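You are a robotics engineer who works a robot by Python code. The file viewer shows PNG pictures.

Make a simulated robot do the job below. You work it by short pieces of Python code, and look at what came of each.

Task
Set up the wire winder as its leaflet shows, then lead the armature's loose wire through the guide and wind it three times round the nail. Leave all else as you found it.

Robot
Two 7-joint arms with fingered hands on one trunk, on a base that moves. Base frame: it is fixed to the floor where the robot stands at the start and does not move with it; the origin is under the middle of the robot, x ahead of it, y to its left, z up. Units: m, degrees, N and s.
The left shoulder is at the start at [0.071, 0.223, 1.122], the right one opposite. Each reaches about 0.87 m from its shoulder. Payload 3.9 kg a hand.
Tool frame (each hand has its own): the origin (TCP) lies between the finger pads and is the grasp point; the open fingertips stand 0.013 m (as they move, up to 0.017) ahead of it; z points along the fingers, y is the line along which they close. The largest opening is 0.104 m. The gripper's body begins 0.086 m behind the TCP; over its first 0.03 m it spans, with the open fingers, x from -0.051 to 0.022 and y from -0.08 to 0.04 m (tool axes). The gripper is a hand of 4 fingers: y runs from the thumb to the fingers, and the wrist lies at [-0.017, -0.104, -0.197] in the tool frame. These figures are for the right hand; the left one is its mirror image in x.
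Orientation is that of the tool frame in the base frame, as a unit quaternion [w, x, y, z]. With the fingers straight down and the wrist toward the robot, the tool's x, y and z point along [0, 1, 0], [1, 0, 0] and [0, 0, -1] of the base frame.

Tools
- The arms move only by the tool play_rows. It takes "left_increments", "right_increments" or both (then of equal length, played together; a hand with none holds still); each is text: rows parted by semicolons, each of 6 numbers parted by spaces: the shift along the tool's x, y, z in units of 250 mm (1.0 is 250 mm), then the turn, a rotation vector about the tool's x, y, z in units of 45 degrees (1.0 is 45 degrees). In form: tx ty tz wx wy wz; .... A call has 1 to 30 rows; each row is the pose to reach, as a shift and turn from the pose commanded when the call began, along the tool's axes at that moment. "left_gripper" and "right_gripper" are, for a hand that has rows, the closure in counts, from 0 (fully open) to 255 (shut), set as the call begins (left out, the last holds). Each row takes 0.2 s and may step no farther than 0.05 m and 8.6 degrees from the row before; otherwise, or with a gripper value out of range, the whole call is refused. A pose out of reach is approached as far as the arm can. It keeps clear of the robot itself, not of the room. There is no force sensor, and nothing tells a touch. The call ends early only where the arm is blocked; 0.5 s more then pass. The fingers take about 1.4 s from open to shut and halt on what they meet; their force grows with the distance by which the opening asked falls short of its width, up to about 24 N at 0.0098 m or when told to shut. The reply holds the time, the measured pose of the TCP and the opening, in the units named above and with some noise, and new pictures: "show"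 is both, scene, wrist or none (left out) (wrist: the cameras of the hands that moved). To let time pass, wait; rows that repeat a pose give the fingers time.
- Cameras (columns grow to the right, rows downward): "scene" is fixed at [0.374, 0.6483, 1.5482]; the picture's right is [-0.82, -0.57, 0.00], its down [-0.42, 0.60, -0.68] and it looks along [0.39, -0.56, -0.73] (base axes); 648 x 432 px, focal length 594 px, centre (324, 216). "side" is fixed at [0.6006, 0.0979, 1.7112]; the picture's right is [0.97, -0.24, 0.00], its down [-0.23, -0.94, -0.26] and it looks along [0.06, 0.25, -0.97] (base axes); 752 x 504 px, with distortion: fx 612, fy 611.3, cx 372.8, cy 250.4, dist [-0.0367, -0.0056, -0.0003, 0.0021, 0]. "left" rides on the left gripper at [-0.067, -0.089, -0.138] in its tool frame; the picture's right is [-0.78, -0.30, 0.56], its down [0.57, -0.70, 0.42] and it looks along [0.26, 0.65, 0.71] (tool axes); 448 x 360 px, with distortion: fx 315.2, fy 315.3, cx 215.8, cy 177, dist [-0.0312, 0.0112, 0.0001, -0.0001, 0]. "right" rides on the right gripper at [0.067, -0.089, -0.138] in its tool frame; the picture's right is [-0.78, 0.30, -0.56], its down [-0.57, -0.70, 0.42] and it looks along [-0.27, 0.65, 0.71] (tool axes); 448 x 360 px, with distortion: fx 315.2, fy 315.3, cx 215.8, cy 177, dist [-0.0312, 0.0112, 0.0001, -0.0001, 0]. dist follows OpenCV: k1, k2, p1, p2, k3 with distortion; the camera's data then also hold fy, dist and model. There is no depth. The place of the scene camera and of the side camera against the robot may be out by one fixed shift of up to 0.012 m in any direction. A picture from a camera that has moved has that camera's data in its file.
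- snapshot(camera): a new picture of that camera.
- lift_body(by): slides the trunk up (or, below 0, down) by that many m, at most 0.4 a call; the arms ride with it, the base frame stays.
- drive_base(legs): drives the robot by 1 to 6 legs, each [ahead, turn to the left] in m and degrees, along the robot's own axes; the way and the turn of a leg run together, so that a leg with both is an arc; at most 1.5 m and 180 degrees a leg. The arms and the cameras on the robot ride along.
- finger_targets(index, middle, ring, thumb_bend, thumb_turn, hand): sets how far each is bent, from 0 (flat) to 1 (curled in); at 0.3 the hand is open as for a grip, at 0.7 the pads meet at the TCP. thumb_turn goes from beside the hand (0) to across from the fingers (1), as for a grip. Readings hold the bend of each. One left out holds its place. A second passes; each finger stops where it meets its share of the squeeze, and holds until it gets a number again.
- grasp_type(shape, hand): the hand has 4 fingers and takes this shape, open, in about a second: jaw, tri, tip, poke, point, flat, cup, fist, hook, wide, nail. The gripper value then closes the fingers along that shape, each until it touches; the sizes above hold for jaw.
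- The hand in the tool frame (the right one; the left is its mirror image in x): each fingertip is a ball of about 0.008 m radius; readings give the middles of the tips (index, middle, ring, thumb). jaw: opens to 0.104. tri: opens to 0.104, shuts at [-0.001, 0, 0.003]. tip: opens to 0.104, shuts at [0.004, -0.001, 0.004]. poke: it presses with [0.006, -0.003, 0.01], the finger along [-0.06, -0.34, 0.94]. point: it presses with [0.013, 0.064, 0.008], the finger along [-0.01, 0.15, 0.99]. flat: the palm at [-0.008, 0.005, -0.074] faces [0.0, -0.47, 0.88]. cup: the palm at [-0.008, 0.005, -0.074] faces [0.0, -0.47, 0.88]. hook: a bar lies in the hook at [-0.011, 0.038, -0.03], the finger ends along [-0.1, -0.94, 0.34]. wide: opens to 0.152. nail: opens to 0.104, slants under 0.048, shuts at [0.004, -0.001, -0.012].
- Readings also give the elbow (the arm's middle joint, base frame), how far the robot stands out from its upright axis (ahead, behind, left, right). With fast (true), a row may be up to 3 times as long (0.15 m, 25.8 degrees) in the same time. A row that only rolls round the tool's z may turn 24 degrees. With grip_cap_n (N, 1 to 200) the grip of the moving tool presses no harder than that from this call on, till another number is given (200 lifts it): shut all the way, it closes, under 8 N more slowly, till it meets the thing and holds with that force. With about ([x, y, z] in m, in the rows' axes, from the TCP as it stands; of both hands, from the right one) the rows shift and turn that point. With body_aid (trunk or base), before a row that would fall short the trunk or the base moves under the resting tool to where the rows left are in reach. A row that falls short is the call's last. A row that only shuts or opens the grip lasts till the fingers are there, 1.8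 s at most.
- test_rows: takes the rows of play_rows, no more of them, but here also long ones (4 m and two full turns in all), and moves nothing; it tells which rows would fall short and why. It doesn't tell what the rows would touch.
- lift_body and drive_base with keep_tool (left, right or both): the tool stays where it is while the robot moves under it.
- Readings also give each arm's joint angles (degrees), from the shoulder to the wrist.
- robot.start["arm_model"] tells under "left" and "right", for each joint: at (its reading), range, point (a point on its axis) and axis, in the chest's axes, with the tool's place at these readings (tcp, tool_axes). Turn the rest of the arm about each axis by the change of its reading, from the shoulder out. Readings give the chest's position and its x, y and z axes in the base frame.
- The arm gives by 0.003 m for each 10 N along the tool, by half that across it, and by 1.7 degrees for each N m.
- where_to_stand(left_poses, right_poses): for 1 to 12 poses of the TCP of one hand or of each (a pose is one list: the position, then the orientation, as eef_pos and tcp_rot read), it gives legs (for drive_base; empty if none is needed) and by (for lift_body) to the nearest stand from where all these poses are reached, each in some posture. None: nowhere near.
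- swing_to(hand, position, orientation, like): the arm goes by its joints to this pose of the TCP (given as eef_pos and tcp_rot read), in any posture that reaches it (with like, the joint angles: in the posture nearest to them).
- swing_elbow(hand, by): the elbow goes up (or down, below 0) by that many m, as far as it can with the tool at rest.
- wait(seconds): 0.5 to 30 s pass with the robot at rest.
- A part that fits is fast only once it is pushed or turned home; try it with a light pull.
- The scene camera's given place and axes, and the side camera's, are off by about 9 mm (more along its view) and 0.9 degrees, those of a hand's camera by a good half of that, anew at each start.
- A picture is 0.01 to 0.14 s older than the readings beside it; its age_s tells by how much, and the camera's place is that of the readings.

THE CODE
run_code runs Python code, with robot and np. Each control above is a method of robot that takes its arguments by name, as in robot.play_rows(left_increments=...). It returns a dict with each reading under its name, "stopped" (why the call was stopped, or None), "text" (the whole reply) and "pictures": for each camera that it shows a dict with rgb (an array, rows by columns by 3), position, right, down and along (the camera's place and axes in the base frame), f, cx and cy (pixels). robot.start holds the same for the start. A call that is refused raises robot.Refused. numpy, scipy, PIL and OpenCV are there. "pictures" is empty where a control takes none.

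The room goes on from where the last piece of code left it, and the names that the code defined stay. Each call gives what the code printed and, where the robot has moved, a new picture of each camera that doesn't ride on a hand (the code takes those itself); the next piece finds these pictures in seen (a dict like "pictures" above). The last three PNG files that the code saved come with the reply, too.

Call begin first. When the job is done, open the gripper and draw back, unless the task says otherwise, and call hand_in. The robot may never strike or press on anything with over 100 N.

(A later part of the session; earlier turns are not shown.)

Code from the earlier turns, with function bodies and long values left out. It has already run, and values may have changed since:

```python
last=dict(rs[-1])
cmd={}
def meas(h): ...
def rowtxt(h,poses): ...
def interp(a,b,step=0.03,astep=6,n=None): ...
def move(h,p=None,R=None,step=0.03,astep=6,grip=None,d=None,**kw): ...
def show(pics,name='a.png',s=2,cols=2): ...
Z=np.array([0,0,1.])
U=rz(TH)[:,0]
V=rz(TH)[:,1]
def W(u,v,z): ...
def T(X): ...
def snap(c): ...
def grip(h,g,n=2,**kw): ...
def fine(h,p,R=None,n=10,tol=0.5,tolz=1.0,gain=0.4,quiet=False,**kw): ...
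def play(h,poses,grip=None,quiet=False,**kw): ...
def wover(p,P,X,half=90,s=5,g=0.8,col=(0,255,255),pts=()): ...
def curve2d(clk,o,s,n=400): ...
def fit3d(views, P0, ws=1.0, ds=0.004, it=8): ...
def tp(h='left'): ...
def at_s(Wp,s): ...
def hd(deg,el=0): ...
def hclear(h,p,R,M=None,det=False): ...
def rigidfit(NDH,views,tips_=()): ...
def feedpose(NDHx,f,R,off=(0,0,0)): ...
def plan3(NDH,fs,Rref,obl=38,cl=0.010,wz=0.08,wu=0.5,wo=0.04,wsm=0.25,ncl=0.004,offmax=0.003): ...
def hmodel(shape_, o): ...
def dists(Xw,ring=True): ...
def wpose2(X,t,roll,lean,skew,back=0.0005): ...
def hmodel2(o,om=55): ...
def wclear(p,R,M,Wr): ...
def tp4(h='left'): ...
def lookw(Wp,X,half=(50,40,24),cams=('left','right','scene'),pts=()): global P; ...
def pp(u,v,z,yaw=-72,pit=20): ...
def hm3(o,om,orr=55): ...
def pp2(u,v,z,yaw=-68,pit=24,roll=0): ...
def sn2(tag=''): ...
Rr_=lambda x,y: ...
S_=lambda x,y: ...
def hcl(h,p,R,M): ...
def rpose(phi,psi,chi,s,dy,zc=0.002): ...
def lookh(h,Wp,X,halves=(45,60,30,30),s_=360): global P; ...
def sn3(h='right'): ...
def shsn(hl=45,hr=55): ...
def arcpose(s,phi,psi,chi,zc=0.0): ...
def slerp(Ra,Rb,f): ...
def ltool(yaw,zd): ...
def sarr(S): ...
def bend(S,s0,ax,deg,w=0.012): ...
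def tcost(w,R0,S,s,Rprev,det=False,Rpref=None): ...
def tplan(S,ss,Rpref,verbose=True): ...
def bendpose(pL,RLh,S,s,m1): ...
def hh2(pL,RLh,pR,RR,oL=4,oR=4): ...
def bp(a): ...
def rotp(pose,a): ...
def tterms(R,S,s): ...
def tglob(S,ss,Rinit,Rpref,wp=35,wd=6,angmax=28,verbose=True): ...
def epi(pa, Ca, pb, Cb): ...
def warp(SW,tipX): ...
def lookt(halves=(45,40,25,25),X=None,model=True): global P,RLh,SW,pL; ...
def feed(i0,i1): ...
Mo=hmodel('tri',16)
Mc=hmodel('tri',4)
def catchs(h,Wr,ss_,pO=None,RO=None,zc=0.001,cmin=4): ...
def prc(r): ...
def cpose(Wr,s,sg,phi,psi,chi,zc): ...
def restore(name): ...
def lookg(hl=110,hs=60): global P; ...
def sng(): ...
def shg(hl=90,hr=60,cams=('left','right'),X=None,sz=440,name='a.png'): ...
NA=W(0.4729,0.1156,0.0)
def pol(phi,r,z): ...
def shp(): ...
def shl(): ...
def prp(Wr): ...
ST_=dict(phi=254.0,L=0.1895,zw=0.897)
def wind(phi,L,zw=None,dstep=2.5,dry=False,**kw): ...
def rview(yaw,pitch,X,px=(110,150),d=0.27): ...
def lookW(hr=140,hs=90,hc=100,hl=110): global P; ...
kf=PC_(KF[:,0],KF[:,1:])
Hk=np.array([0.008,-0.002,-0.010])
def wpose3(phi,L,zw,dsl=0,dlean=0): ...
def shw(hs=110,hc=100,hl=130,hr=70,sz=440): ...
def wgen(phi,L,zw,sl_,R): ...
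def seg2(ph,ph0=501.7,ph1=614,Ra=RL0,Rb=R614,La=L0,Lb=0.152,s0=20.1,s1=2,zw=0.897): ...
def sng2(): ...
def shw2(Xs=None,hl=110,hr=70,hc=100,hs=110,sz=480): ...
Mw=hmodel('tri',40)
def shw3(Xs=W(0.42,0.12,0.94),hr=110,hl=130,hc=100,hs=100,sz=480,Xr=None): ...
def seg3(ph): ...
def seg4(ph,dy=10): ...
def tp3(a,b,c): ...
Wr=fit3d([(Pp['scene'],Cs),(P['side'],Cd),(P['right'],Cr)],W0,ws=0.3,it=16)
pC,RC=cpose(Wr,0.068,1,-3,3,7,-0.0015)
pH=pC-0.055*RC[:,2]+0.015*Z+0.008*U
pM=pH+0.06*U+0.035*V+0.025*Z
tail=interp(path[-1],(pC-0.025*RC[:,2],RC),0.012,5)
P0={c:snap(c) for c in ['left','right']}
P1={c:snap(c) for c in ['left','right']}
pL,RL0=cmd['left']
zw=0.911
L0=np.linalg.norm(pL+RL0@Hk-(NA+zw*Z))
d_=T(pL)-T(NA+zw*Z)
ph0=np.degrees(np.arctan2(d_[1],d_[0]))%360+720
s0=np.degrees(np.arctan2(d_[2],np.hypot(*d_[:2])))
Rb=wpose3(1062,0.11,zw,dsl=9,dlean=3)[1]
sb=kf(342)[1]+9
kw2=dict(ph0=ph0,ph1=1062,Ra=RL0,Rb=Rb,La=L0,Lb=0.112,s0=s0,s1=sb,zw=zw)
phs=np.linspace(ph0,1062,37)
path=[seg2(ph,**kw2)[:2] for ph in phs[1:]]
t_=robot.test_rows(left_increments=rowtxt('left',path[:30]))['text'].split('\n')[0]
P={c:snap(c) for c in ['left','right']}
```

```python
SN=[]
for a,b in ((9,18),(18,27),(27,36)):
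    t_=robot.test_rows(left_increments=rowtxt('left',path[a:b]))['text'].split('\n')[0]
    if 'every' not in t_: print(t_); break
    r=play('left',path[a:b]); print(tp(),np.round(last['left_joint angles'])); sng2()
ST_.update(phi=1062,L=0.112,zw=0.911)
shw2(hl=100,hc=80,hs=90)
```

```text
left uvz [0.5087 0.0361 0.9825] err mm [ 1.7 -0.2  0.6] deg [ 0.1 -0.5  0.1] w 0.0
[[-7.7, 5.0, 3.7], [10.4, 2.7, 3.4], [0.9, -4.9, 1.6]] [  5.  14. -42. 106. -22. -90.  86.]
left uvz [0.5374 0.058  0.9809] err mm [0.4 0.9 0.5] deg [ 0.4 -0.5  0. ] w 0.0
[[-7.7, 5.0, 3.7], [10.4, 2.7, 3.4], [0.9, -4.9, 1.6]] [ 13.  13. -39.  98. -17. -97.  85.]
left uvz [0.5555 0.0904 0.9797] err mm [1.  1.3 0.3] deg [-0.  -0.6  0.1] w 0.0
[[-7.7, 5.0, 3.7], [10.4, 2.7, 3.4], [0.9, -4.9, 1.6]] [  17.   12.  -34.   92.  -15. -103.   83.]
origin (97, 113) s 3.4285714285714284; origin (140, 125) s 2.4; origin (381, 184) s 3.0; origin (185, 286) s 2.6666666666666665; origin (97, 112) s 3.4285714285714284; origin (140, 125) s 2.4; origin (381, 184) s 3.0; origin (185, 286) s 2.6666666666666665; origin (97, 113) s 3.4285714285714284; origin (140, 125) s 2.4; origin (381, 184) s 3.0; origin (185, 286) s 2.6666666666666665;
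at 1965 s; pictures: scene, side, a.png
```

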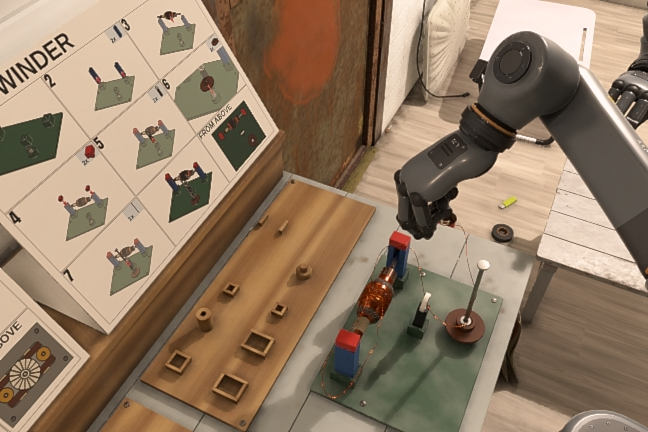

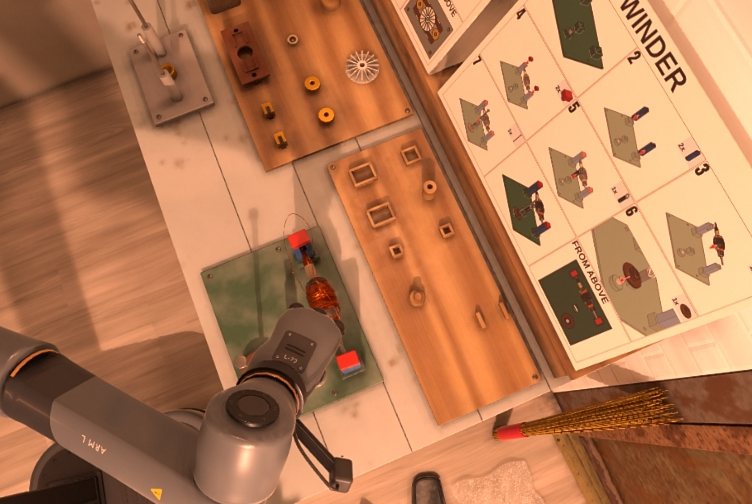

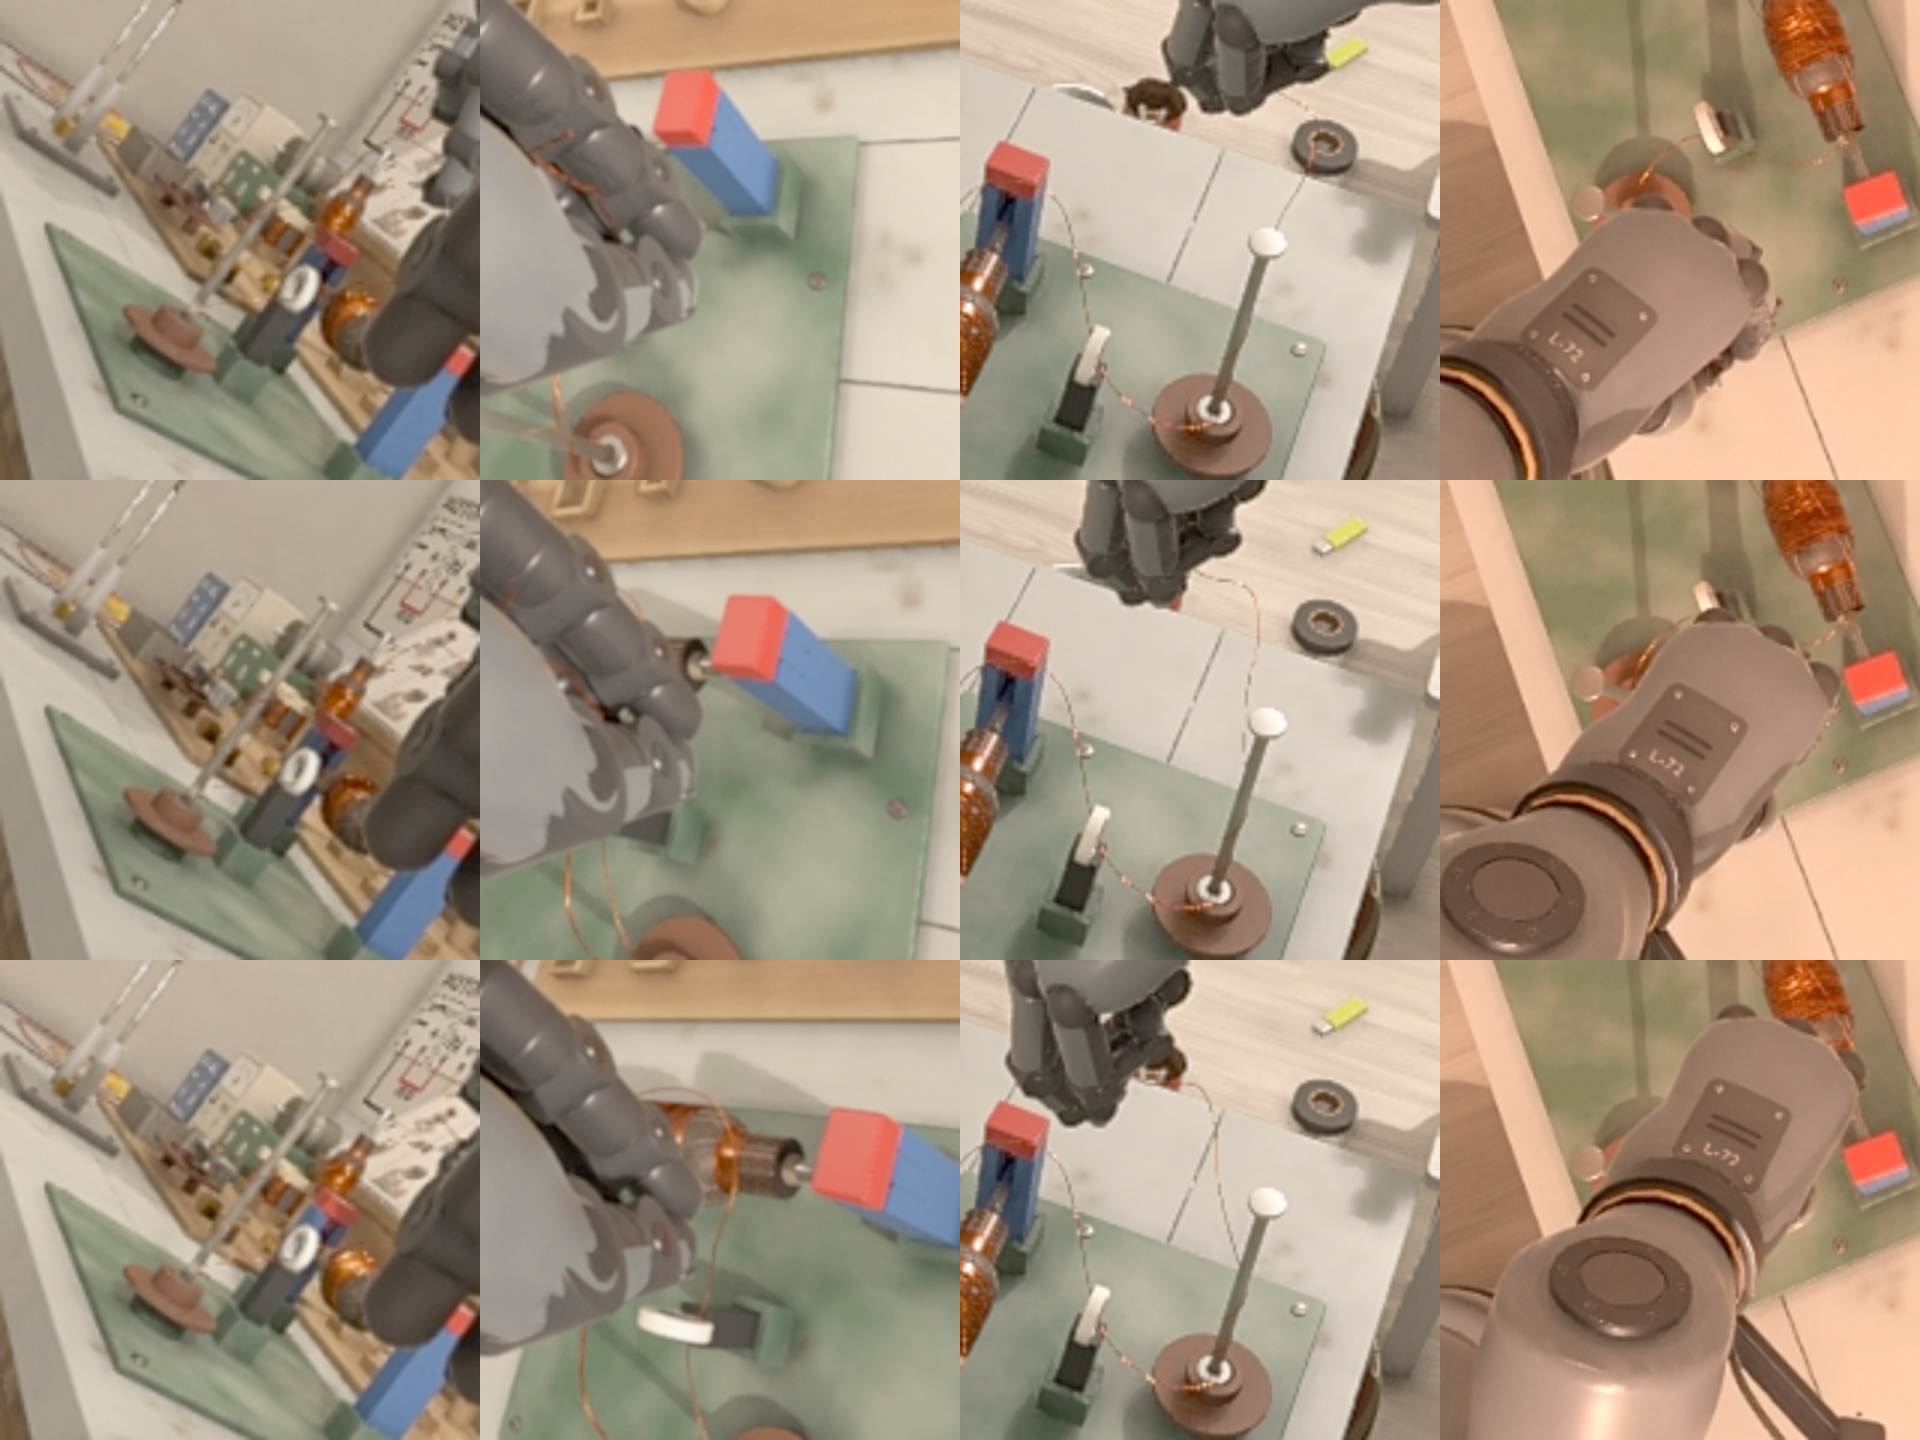

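```python
SN=[]
pL,RL1=cmd['left']
def seg5(ph):
    f_=(ph-1062)/38; R=slerp(RL1,wpose3(1095,0.1,0.911,dlean=-5)[1],min(f_*1.3,1)); r_=np.interp(f_,[0,1],[0.086,0.080]); p=NA+np.interp(f_,[0,1],[0.979,0.974])*Z+r_*hd(ph); dt=R.T@(NA+0.915*Z-p); dt/=np.linalg.norm(dt)
    return p,R,dict(al=round(np.degrees(np.arctan2(dt[0],dt[1]))%360),gam=round(np.degrees(np.arccos(dt[2]))))
ph5=np.linspace(1062,1100,15); path=[seg5(ph)[:2] for ph in ph5[1:]]
for ph in ph5[::3]: print(round(ph),seg5(ph)[2],hclear('left',*seg5(ph)[:2],Mc,True))
t_=robot.test_rows(left_increments=rowtxt('left',path))['text'].split('\n')[0]; print(t_[:200])
if 'every' in t_:
    for a,b in ((0,7),(7,14)):
        r=play('left',path[a:b]); print(tp(),np.round(last['left_joint angles'])); sng2()
    shw2(hl=120,hc=80,hs=90)
```

```text
1062 {'al': 118, 'gam': 46} {'arm': 77, 'post': 47, 'nail': 58, 'plate': 132, 'guide': 76}
1070 {'al': 124, 'gam': 46} {'arm': 72, 'post': 47, 'nail': 58, 'plate': 131, 'guide': 70}
1078 {'al': 129, 'gam': 45} {'arm': 68, 'post': 51, 'nail': 57, 'plate': 130, 'guide': 66}
1086 {'al': 135, 'gam': 44} {'arm': 63, 'post': 57, 'nail': 57, 'plate': 129, 'guide': 62}
1095 {'al': 142, 'gam': 44} {'arm': 61, 'post': 64, 'nail': 57, 'plate': 128, 'guide': 60}
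every row is in reach
left uvz [0.5568 0.1177 0.9759] err mm [ 0.9  0.6 -0.6] deg [ 0.2 -0.3 -0.1] w 0.0
[[-7.7, 5.0, 3.7], [10.4, 2.7, 3.4], [0.9, -4.9, 1.6]] [  16.   12.  -30.   92.  -13. -104.   84.]
left uvz [0.5491 0.1453 0.9731] err mm [ 1.   2.3 -0.9] deg [ 0.3 -0.2  0.3] w 0.0
[[-7.7, 5.0, 3.7], [10.4, 2.7, 3.4], [0.9, -4.9, 1.6]] [  14.   14.  -27.   94.  -11. -104.   84.]
origin (97, 112) s 3.4285714285714284; origin (120, 105) s 2.0; origin (381, 184) s 3.0; origin (185, 286) s 2.6666666666666665; origin (97, 113) s 3.4285714285714284; origin (120, 105) s 2.0; origin (381, 184) s 3.0; origin (185, 286) s 2.6666666666666665;
at 1969 s; pictures: scene, side, a.png
```

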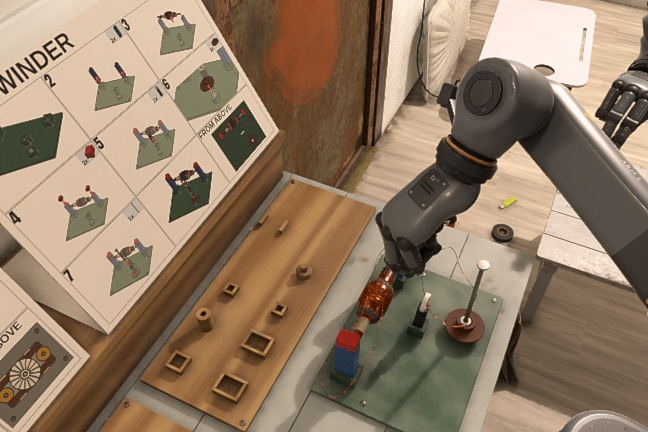

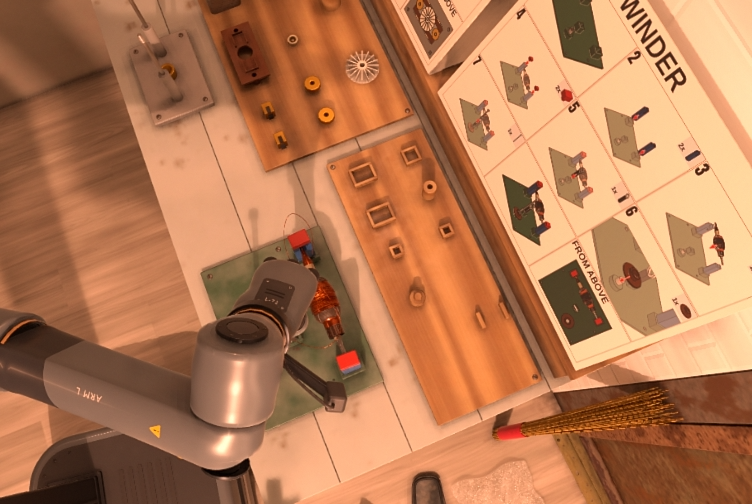

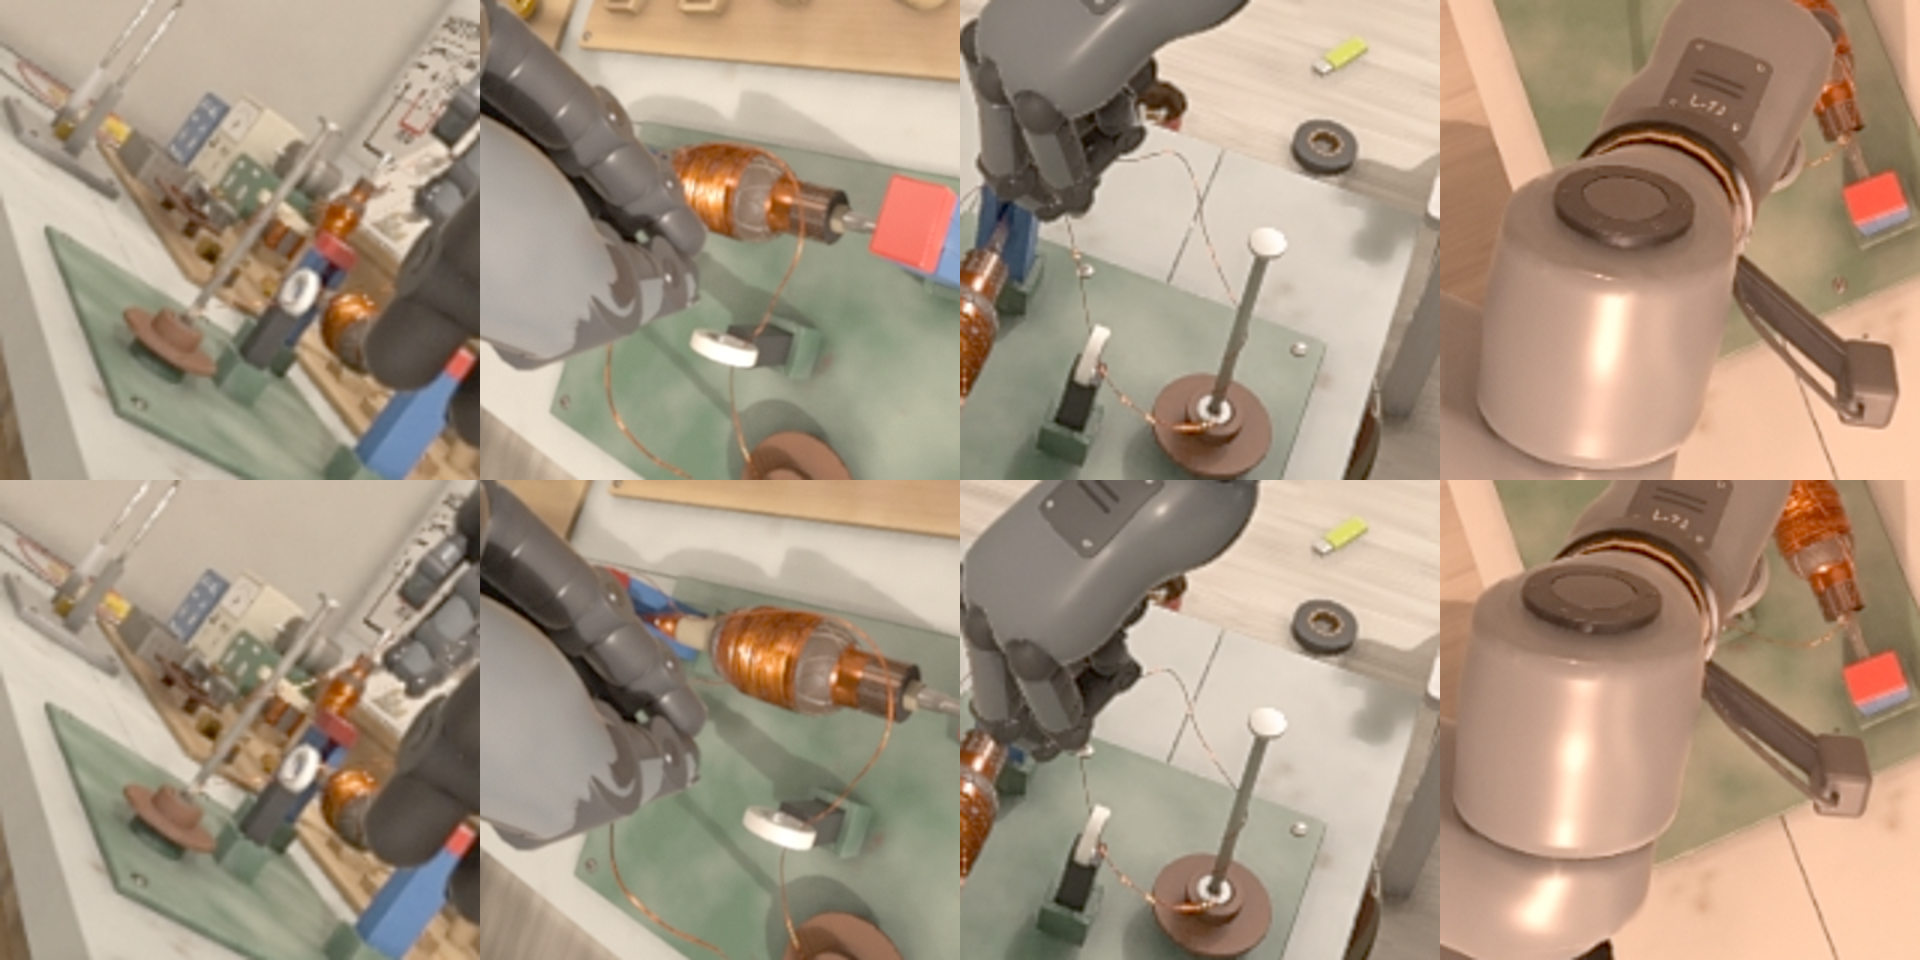

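```python
SN=[]
r=play('left',path[4:13][::-1])
print(grip('left',190,3)[0]); print(grip('left',135,3)[0],hclear('left',*meas('left'),Mw,True)); sng2()
r=move('left',d=0.035*Z+0.008*U,step=0.008); sng2()
pL,RLh=cmd['left']
path=interp(cmd['left'],(pL+0.04*Z,RLh),0.008,4); t_=robot.test_rows(left_increments=rowtxt('left',path))['text'].split('\n')[0]; print(t_[:200])
if 'every' in t_: r=play('left',path)
sng2(); print(np.round(last['left_joint angles']))
shw2(hl=120,hc=90,hs=90,Xs=W(0.52,0.09,0.97))
```

```text
left uvz [0.5572 0.1094 0.9774] err mm [0.7 0.3 0.2] deg [-0.  -0.2  0.1] w 0.0
0.0245
0.0448 {'arm': 55, 'post': 58, 'nail': 49, 'plate': 129, 'guide': 71}
left uvz [0.5657 0.1104 1.0112] err mm [ 1.2  1.3 -1. ] deg [-0.  -0.2  0.1] w 0.0448
every row is in reach
left uvz [0.5653 0.1094 1.0537] err mm [0.8 0.3 1.5] deg [-0.  -0.2  0.1] w 0.0448
[  22.   12.  -28.   98.  -12. -113.   79.]
origin (97, 112) s 3.4285714285714284; origin (120, 105) s 2.0; origin (361, 149) s 2.6666666666666665; origin (196, 277) s 2.6666666666666665; origin (97, 113) s 3.4285714285714284; origin (120, 105) s 2.0; origin (361, 149) s 2.6666666666666665; origin (196, 277) s 2.6666666666666665; origin (97, 112) s 3.4285714285714284; origin (120, 105) s 2.0; origin (361, 149) s 2.6666666666666665; origin (196, 277) s 2.6666666666666665;
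at 1981 s; pictures: scene, side, a.png
```

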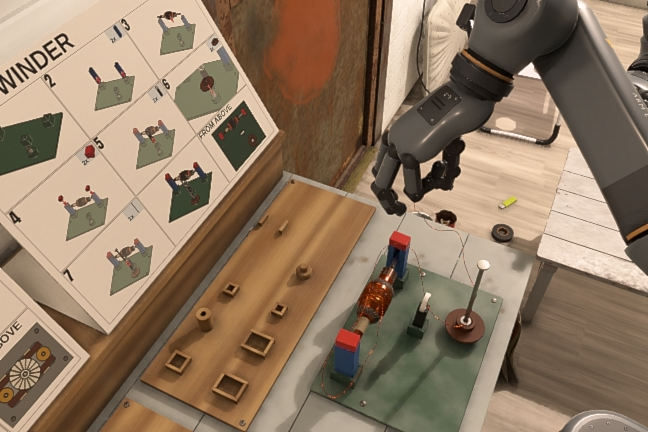

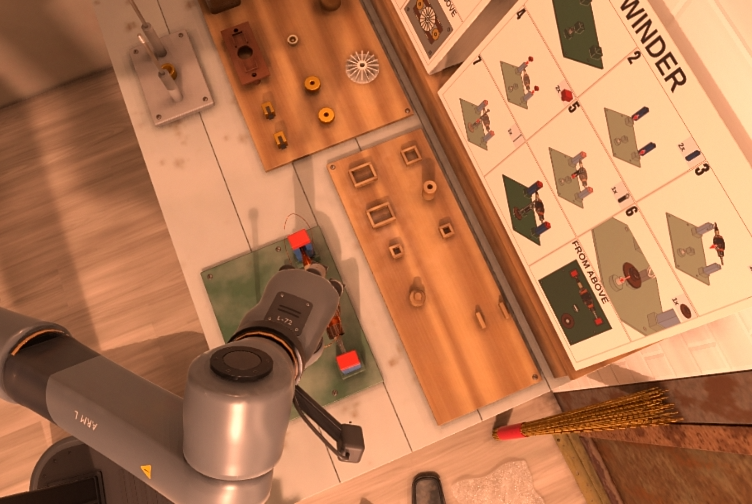

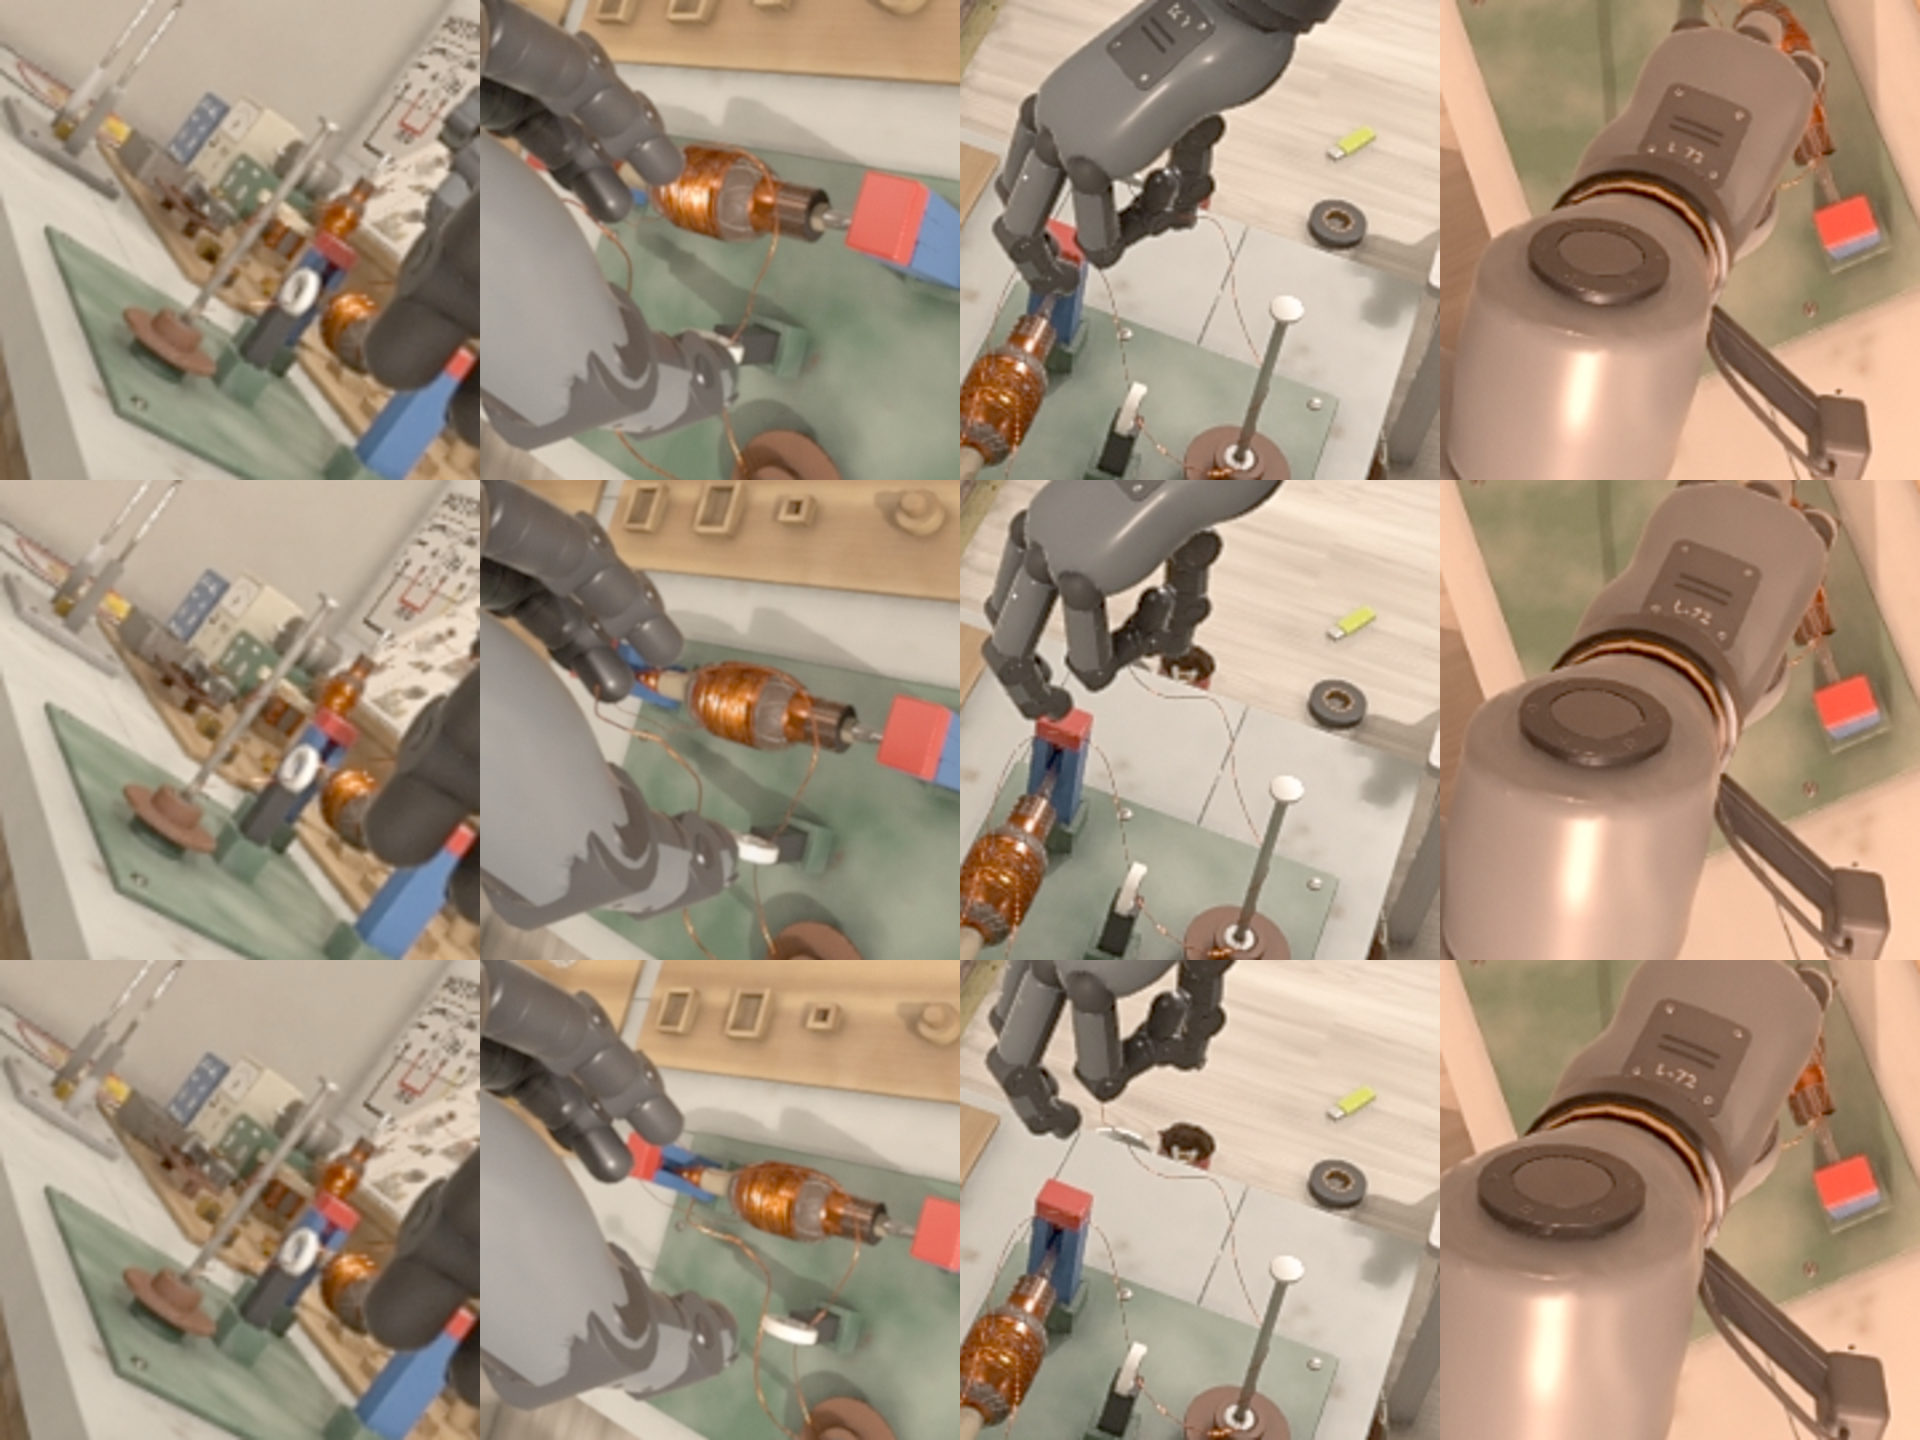

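```python
Pp=SN[-1]
path=interp(cmd['left'],(W(0.55,0.15,1.085),ltool(15,-Z)),0.015,5); path+=interp(path[-1],(W(0.50,0.27,1.08),ltool(-30,-Z)),0.025,5)
t_=robot.test_rows(left_increments=rowtxt('left',path))['text'].split('\n')[0]; print(t_[:200])
if 'every' in t_: r=play('left',path)
pR,RR=rview(52,45,W(0.50,0.09,0.95),(115,115),0.30); print(T(pR))
path=interp(cmd['right'],(pR,RR),0.025,5); t_=robot.test_rows(right_increments=rowtxt('right',path))['text'].split('\n')[0]; c_=min(hclear('right',p,R,Mo) for p,R in path); print(t_[:200],c_)
if 'every' in t_ and c_>0.04 and T(pR)[1]<-0.03: play('right',path)
P={c:snap(c) for c in ['left','right','scene','side']}
Xl=W(0.52,0.09,0.97)
show([wover(P['right'],None,(130,130),half=110,s=4,g=0.6),wover(Pp['left'],None,(230,260),half=80,s=5.5,g=0.6),wover(Pp['scene'],None,Xl,half=55,s=8,g=0.6),wover(P['side'],None,Xl,half=55,s=8,g=0.6)],'a.png',1,2)
```

```text
every row is in reach
left uvz [0.4999 0.2716 1.0799] err mm [-0.1  1.6 -0.1] deg [-0.1 -0.7  0.3] w 0.0448
[ 0.4885 -0.0755  0.9382]
every row is in reach 0.09436921629509981
right uvz [ 0.4907 -0.0733  0.9375] err mm [ 2.2  2.2 -0.7] deg [-0.2 -0.   0.2] w 0.0194
origin (20, 20) s 4; origin (150, 180) s 5.5; origin (396, 184) s 8; origin (231, 312) s 8;
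at 1987 s; pictures: scene, side, a.png
```

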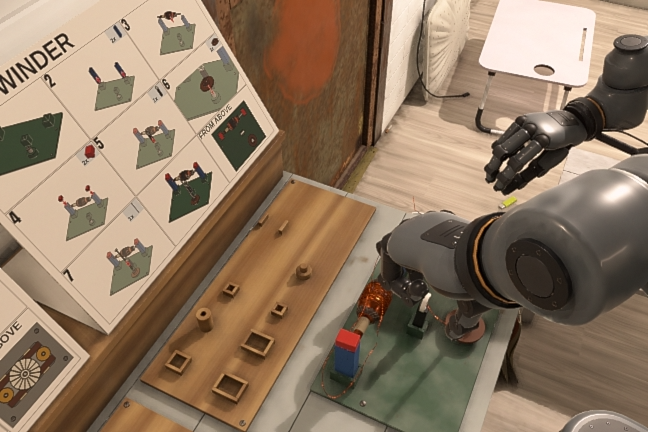

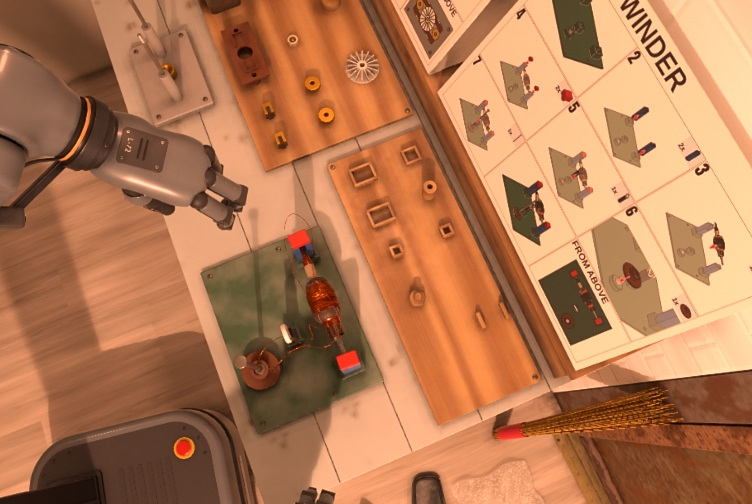

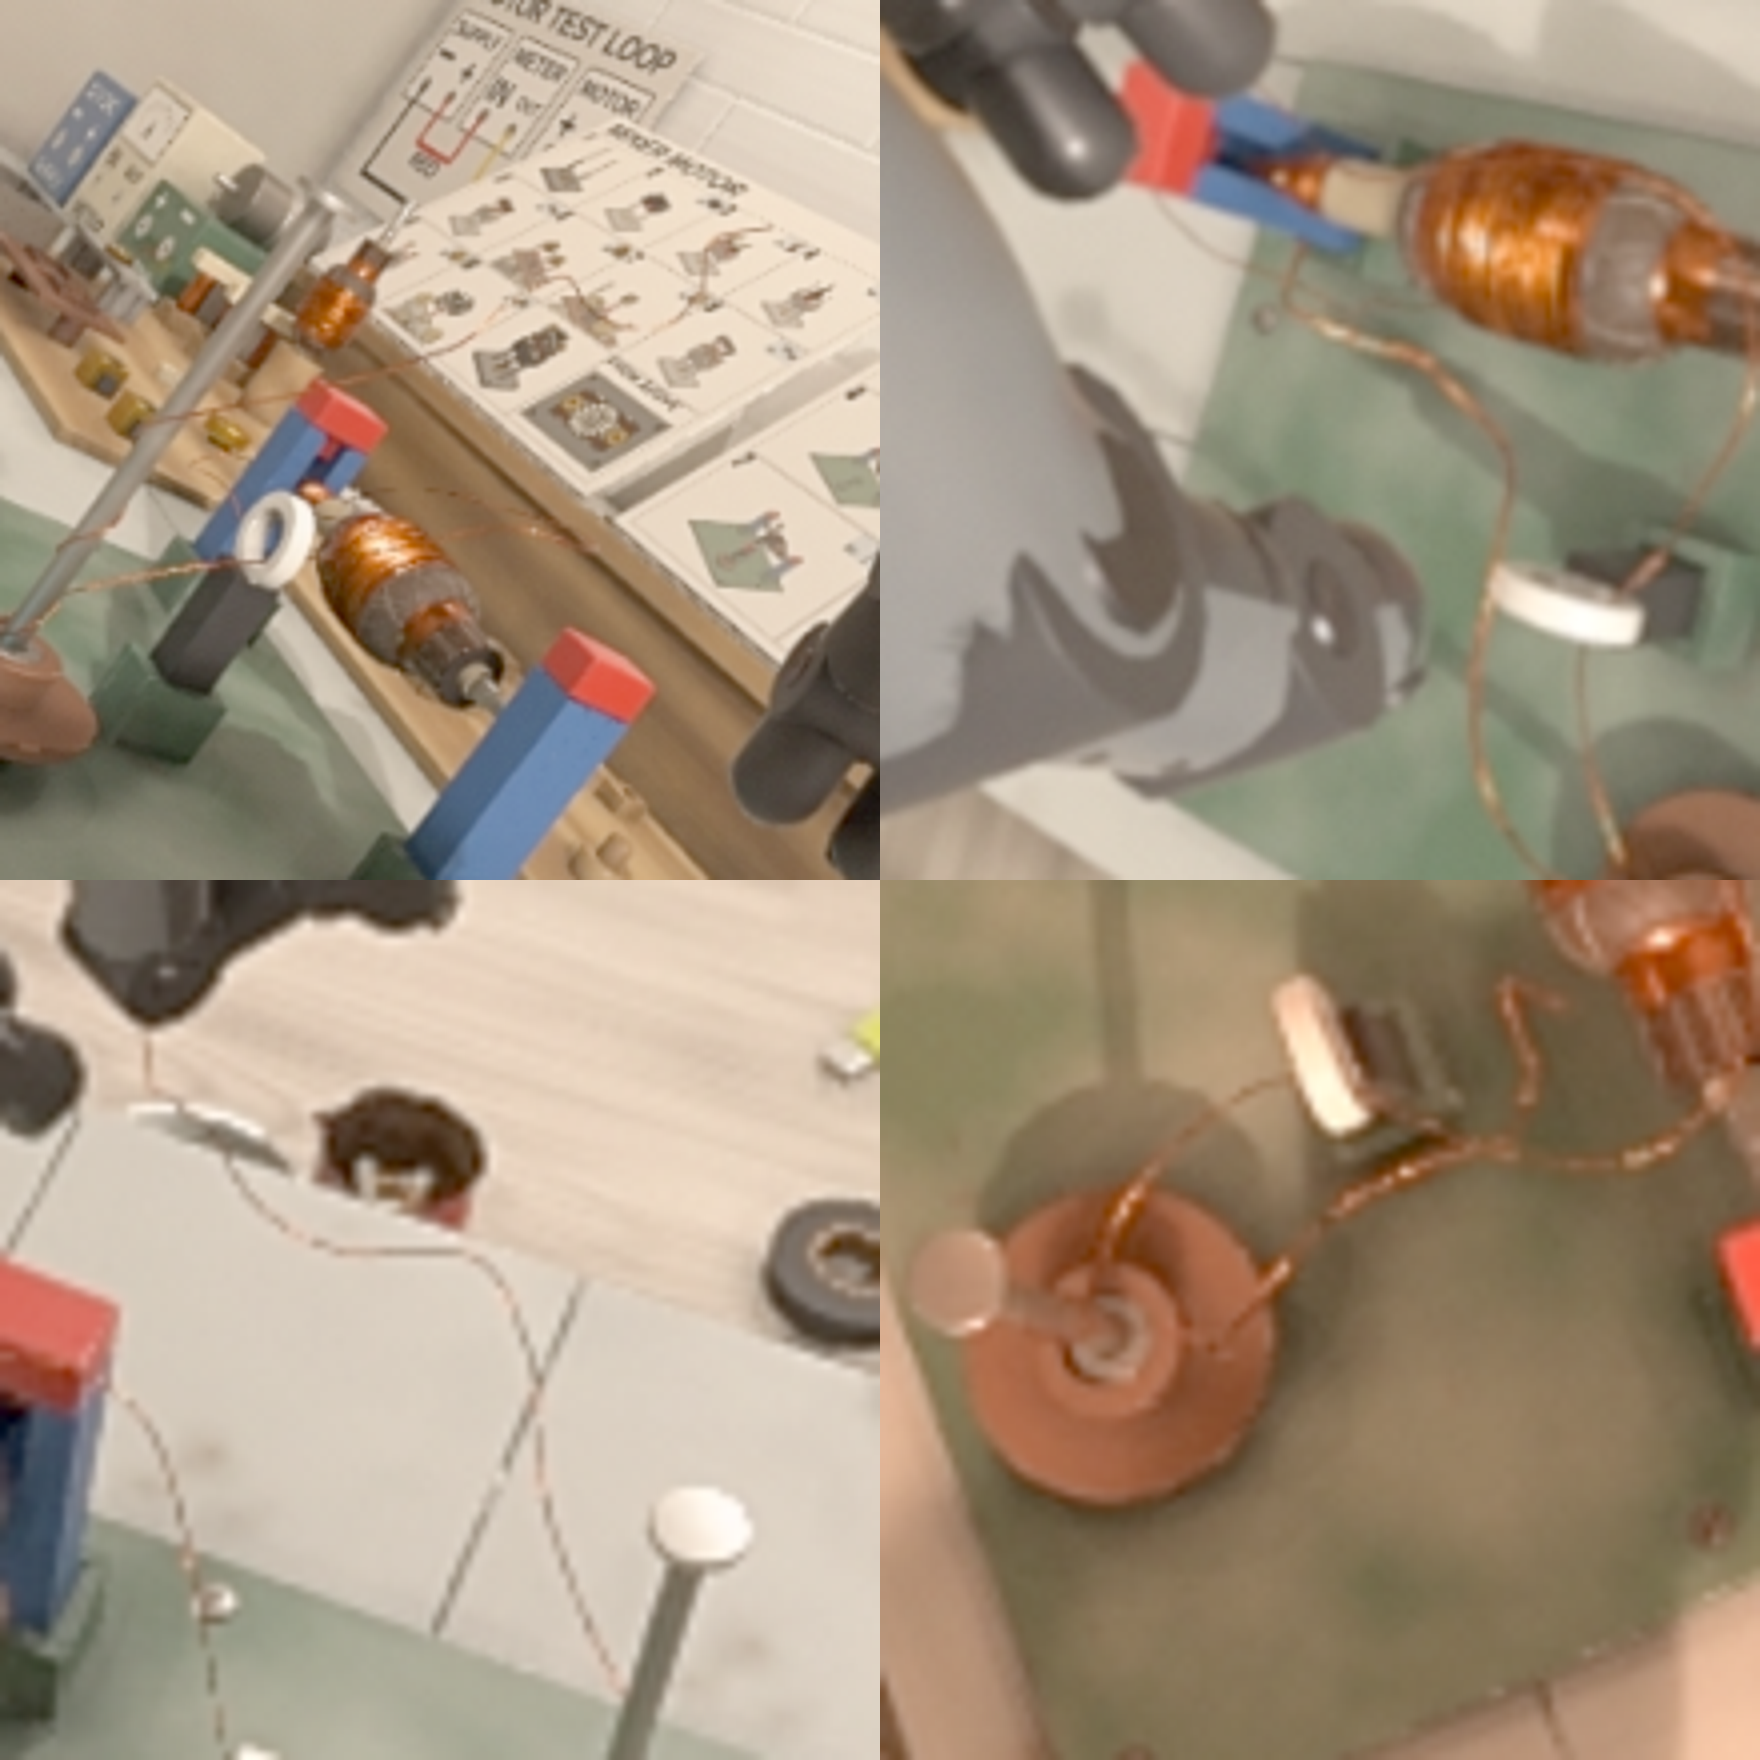

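```python
Cs=curve2d([(x,y-880) for x,y in [(148,1030),(148,1080),(180,1108),(225,1150),(245,1190),(290,1228),(340,1250),(400,1251),(460,1253),(497,1280),(522,1335),(538,1390),(540,1450),(548,1530),(575,1610),(622,1692)]],(396,184),8)
Cd=curve2d([(x-880,y-880) for x,y in [(1565,1002),(1535,992),(1508,985),(1515,1015),(1532,1060),(1527,1095),(1508,1140),(1460,1152),(1400,1175),(1340,1208),(1285,1268),(1245,1315),(1212,1350)]],(231,312),8)
Cl=curve2d([(x-880,y) for x,y in [(1300,245),(1294,280),(1290,312),(1340,335),(1400,352),(1450,385),(1490,420),(1510,470),(1503,530),(1485,600),(1474,690),(1478,770),(1505,835),(1545,878)]],(150,180),5.5)
Cr=curve2d([(765,228),(735,232),(708,255),(700,290),(670,320),(630,335),(600,325),(578,290),(555,277),(520,295),(470,338),(400,365),(320,387),(240,403),(170,418)],(20,20),4)
W0=epi(Pp['scene'],Cs[::3],P['right'],Cr)
Wr=fit3d([(Pp['scene'],Cs),(P['side'],Cd),(P['right'],Cr),(Pp['left'],Cl)],W0,ws=0.4,it=12)
print(len(Wr)*4); prp(Wr[::2])
show([wover(P['right'],Wr[::2],(130,130),half=110,s=3,g=0.6),wover(Pp['left'],Wr[::2],(230,260),half=82,s=4,g=0.6),wover(Pp['scene'],Wr[::2],Xl,half=55,s=6,g=0.6),wover(P['side'],Wr[::2],Xl,half=55,s=6,g=0.6)],'a.png',1,2)
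```

```text
rms px 0.47
180
0 96 1.032 | 0 93 1.028 | -2 92 1.023 | -5 92 1.017 | -8 90 1.011 | -10 87 1.004 | -10 82 0.997 | -10 76 0.993 | -10 69 0.991 | -12 61 0.992 | -17 55 0.993 | -23 50 0.992 | -28 46 0.988 | -31 43 0.982 | -34 41 0.974 | -36 39 0.965 | -36 35 0.958 | -34 31 0.952 | -31 27 0.946 | -29 22 0.94 | -30 17 0.934 | -36 12 0.928 | -57 7 0.922 | 
origin (20, 20) s 3; origin (148, 178) s 4; origin (396, 184) s 6; origin (231, 312) s 6;
at 1987 s; pictures: a.png
```

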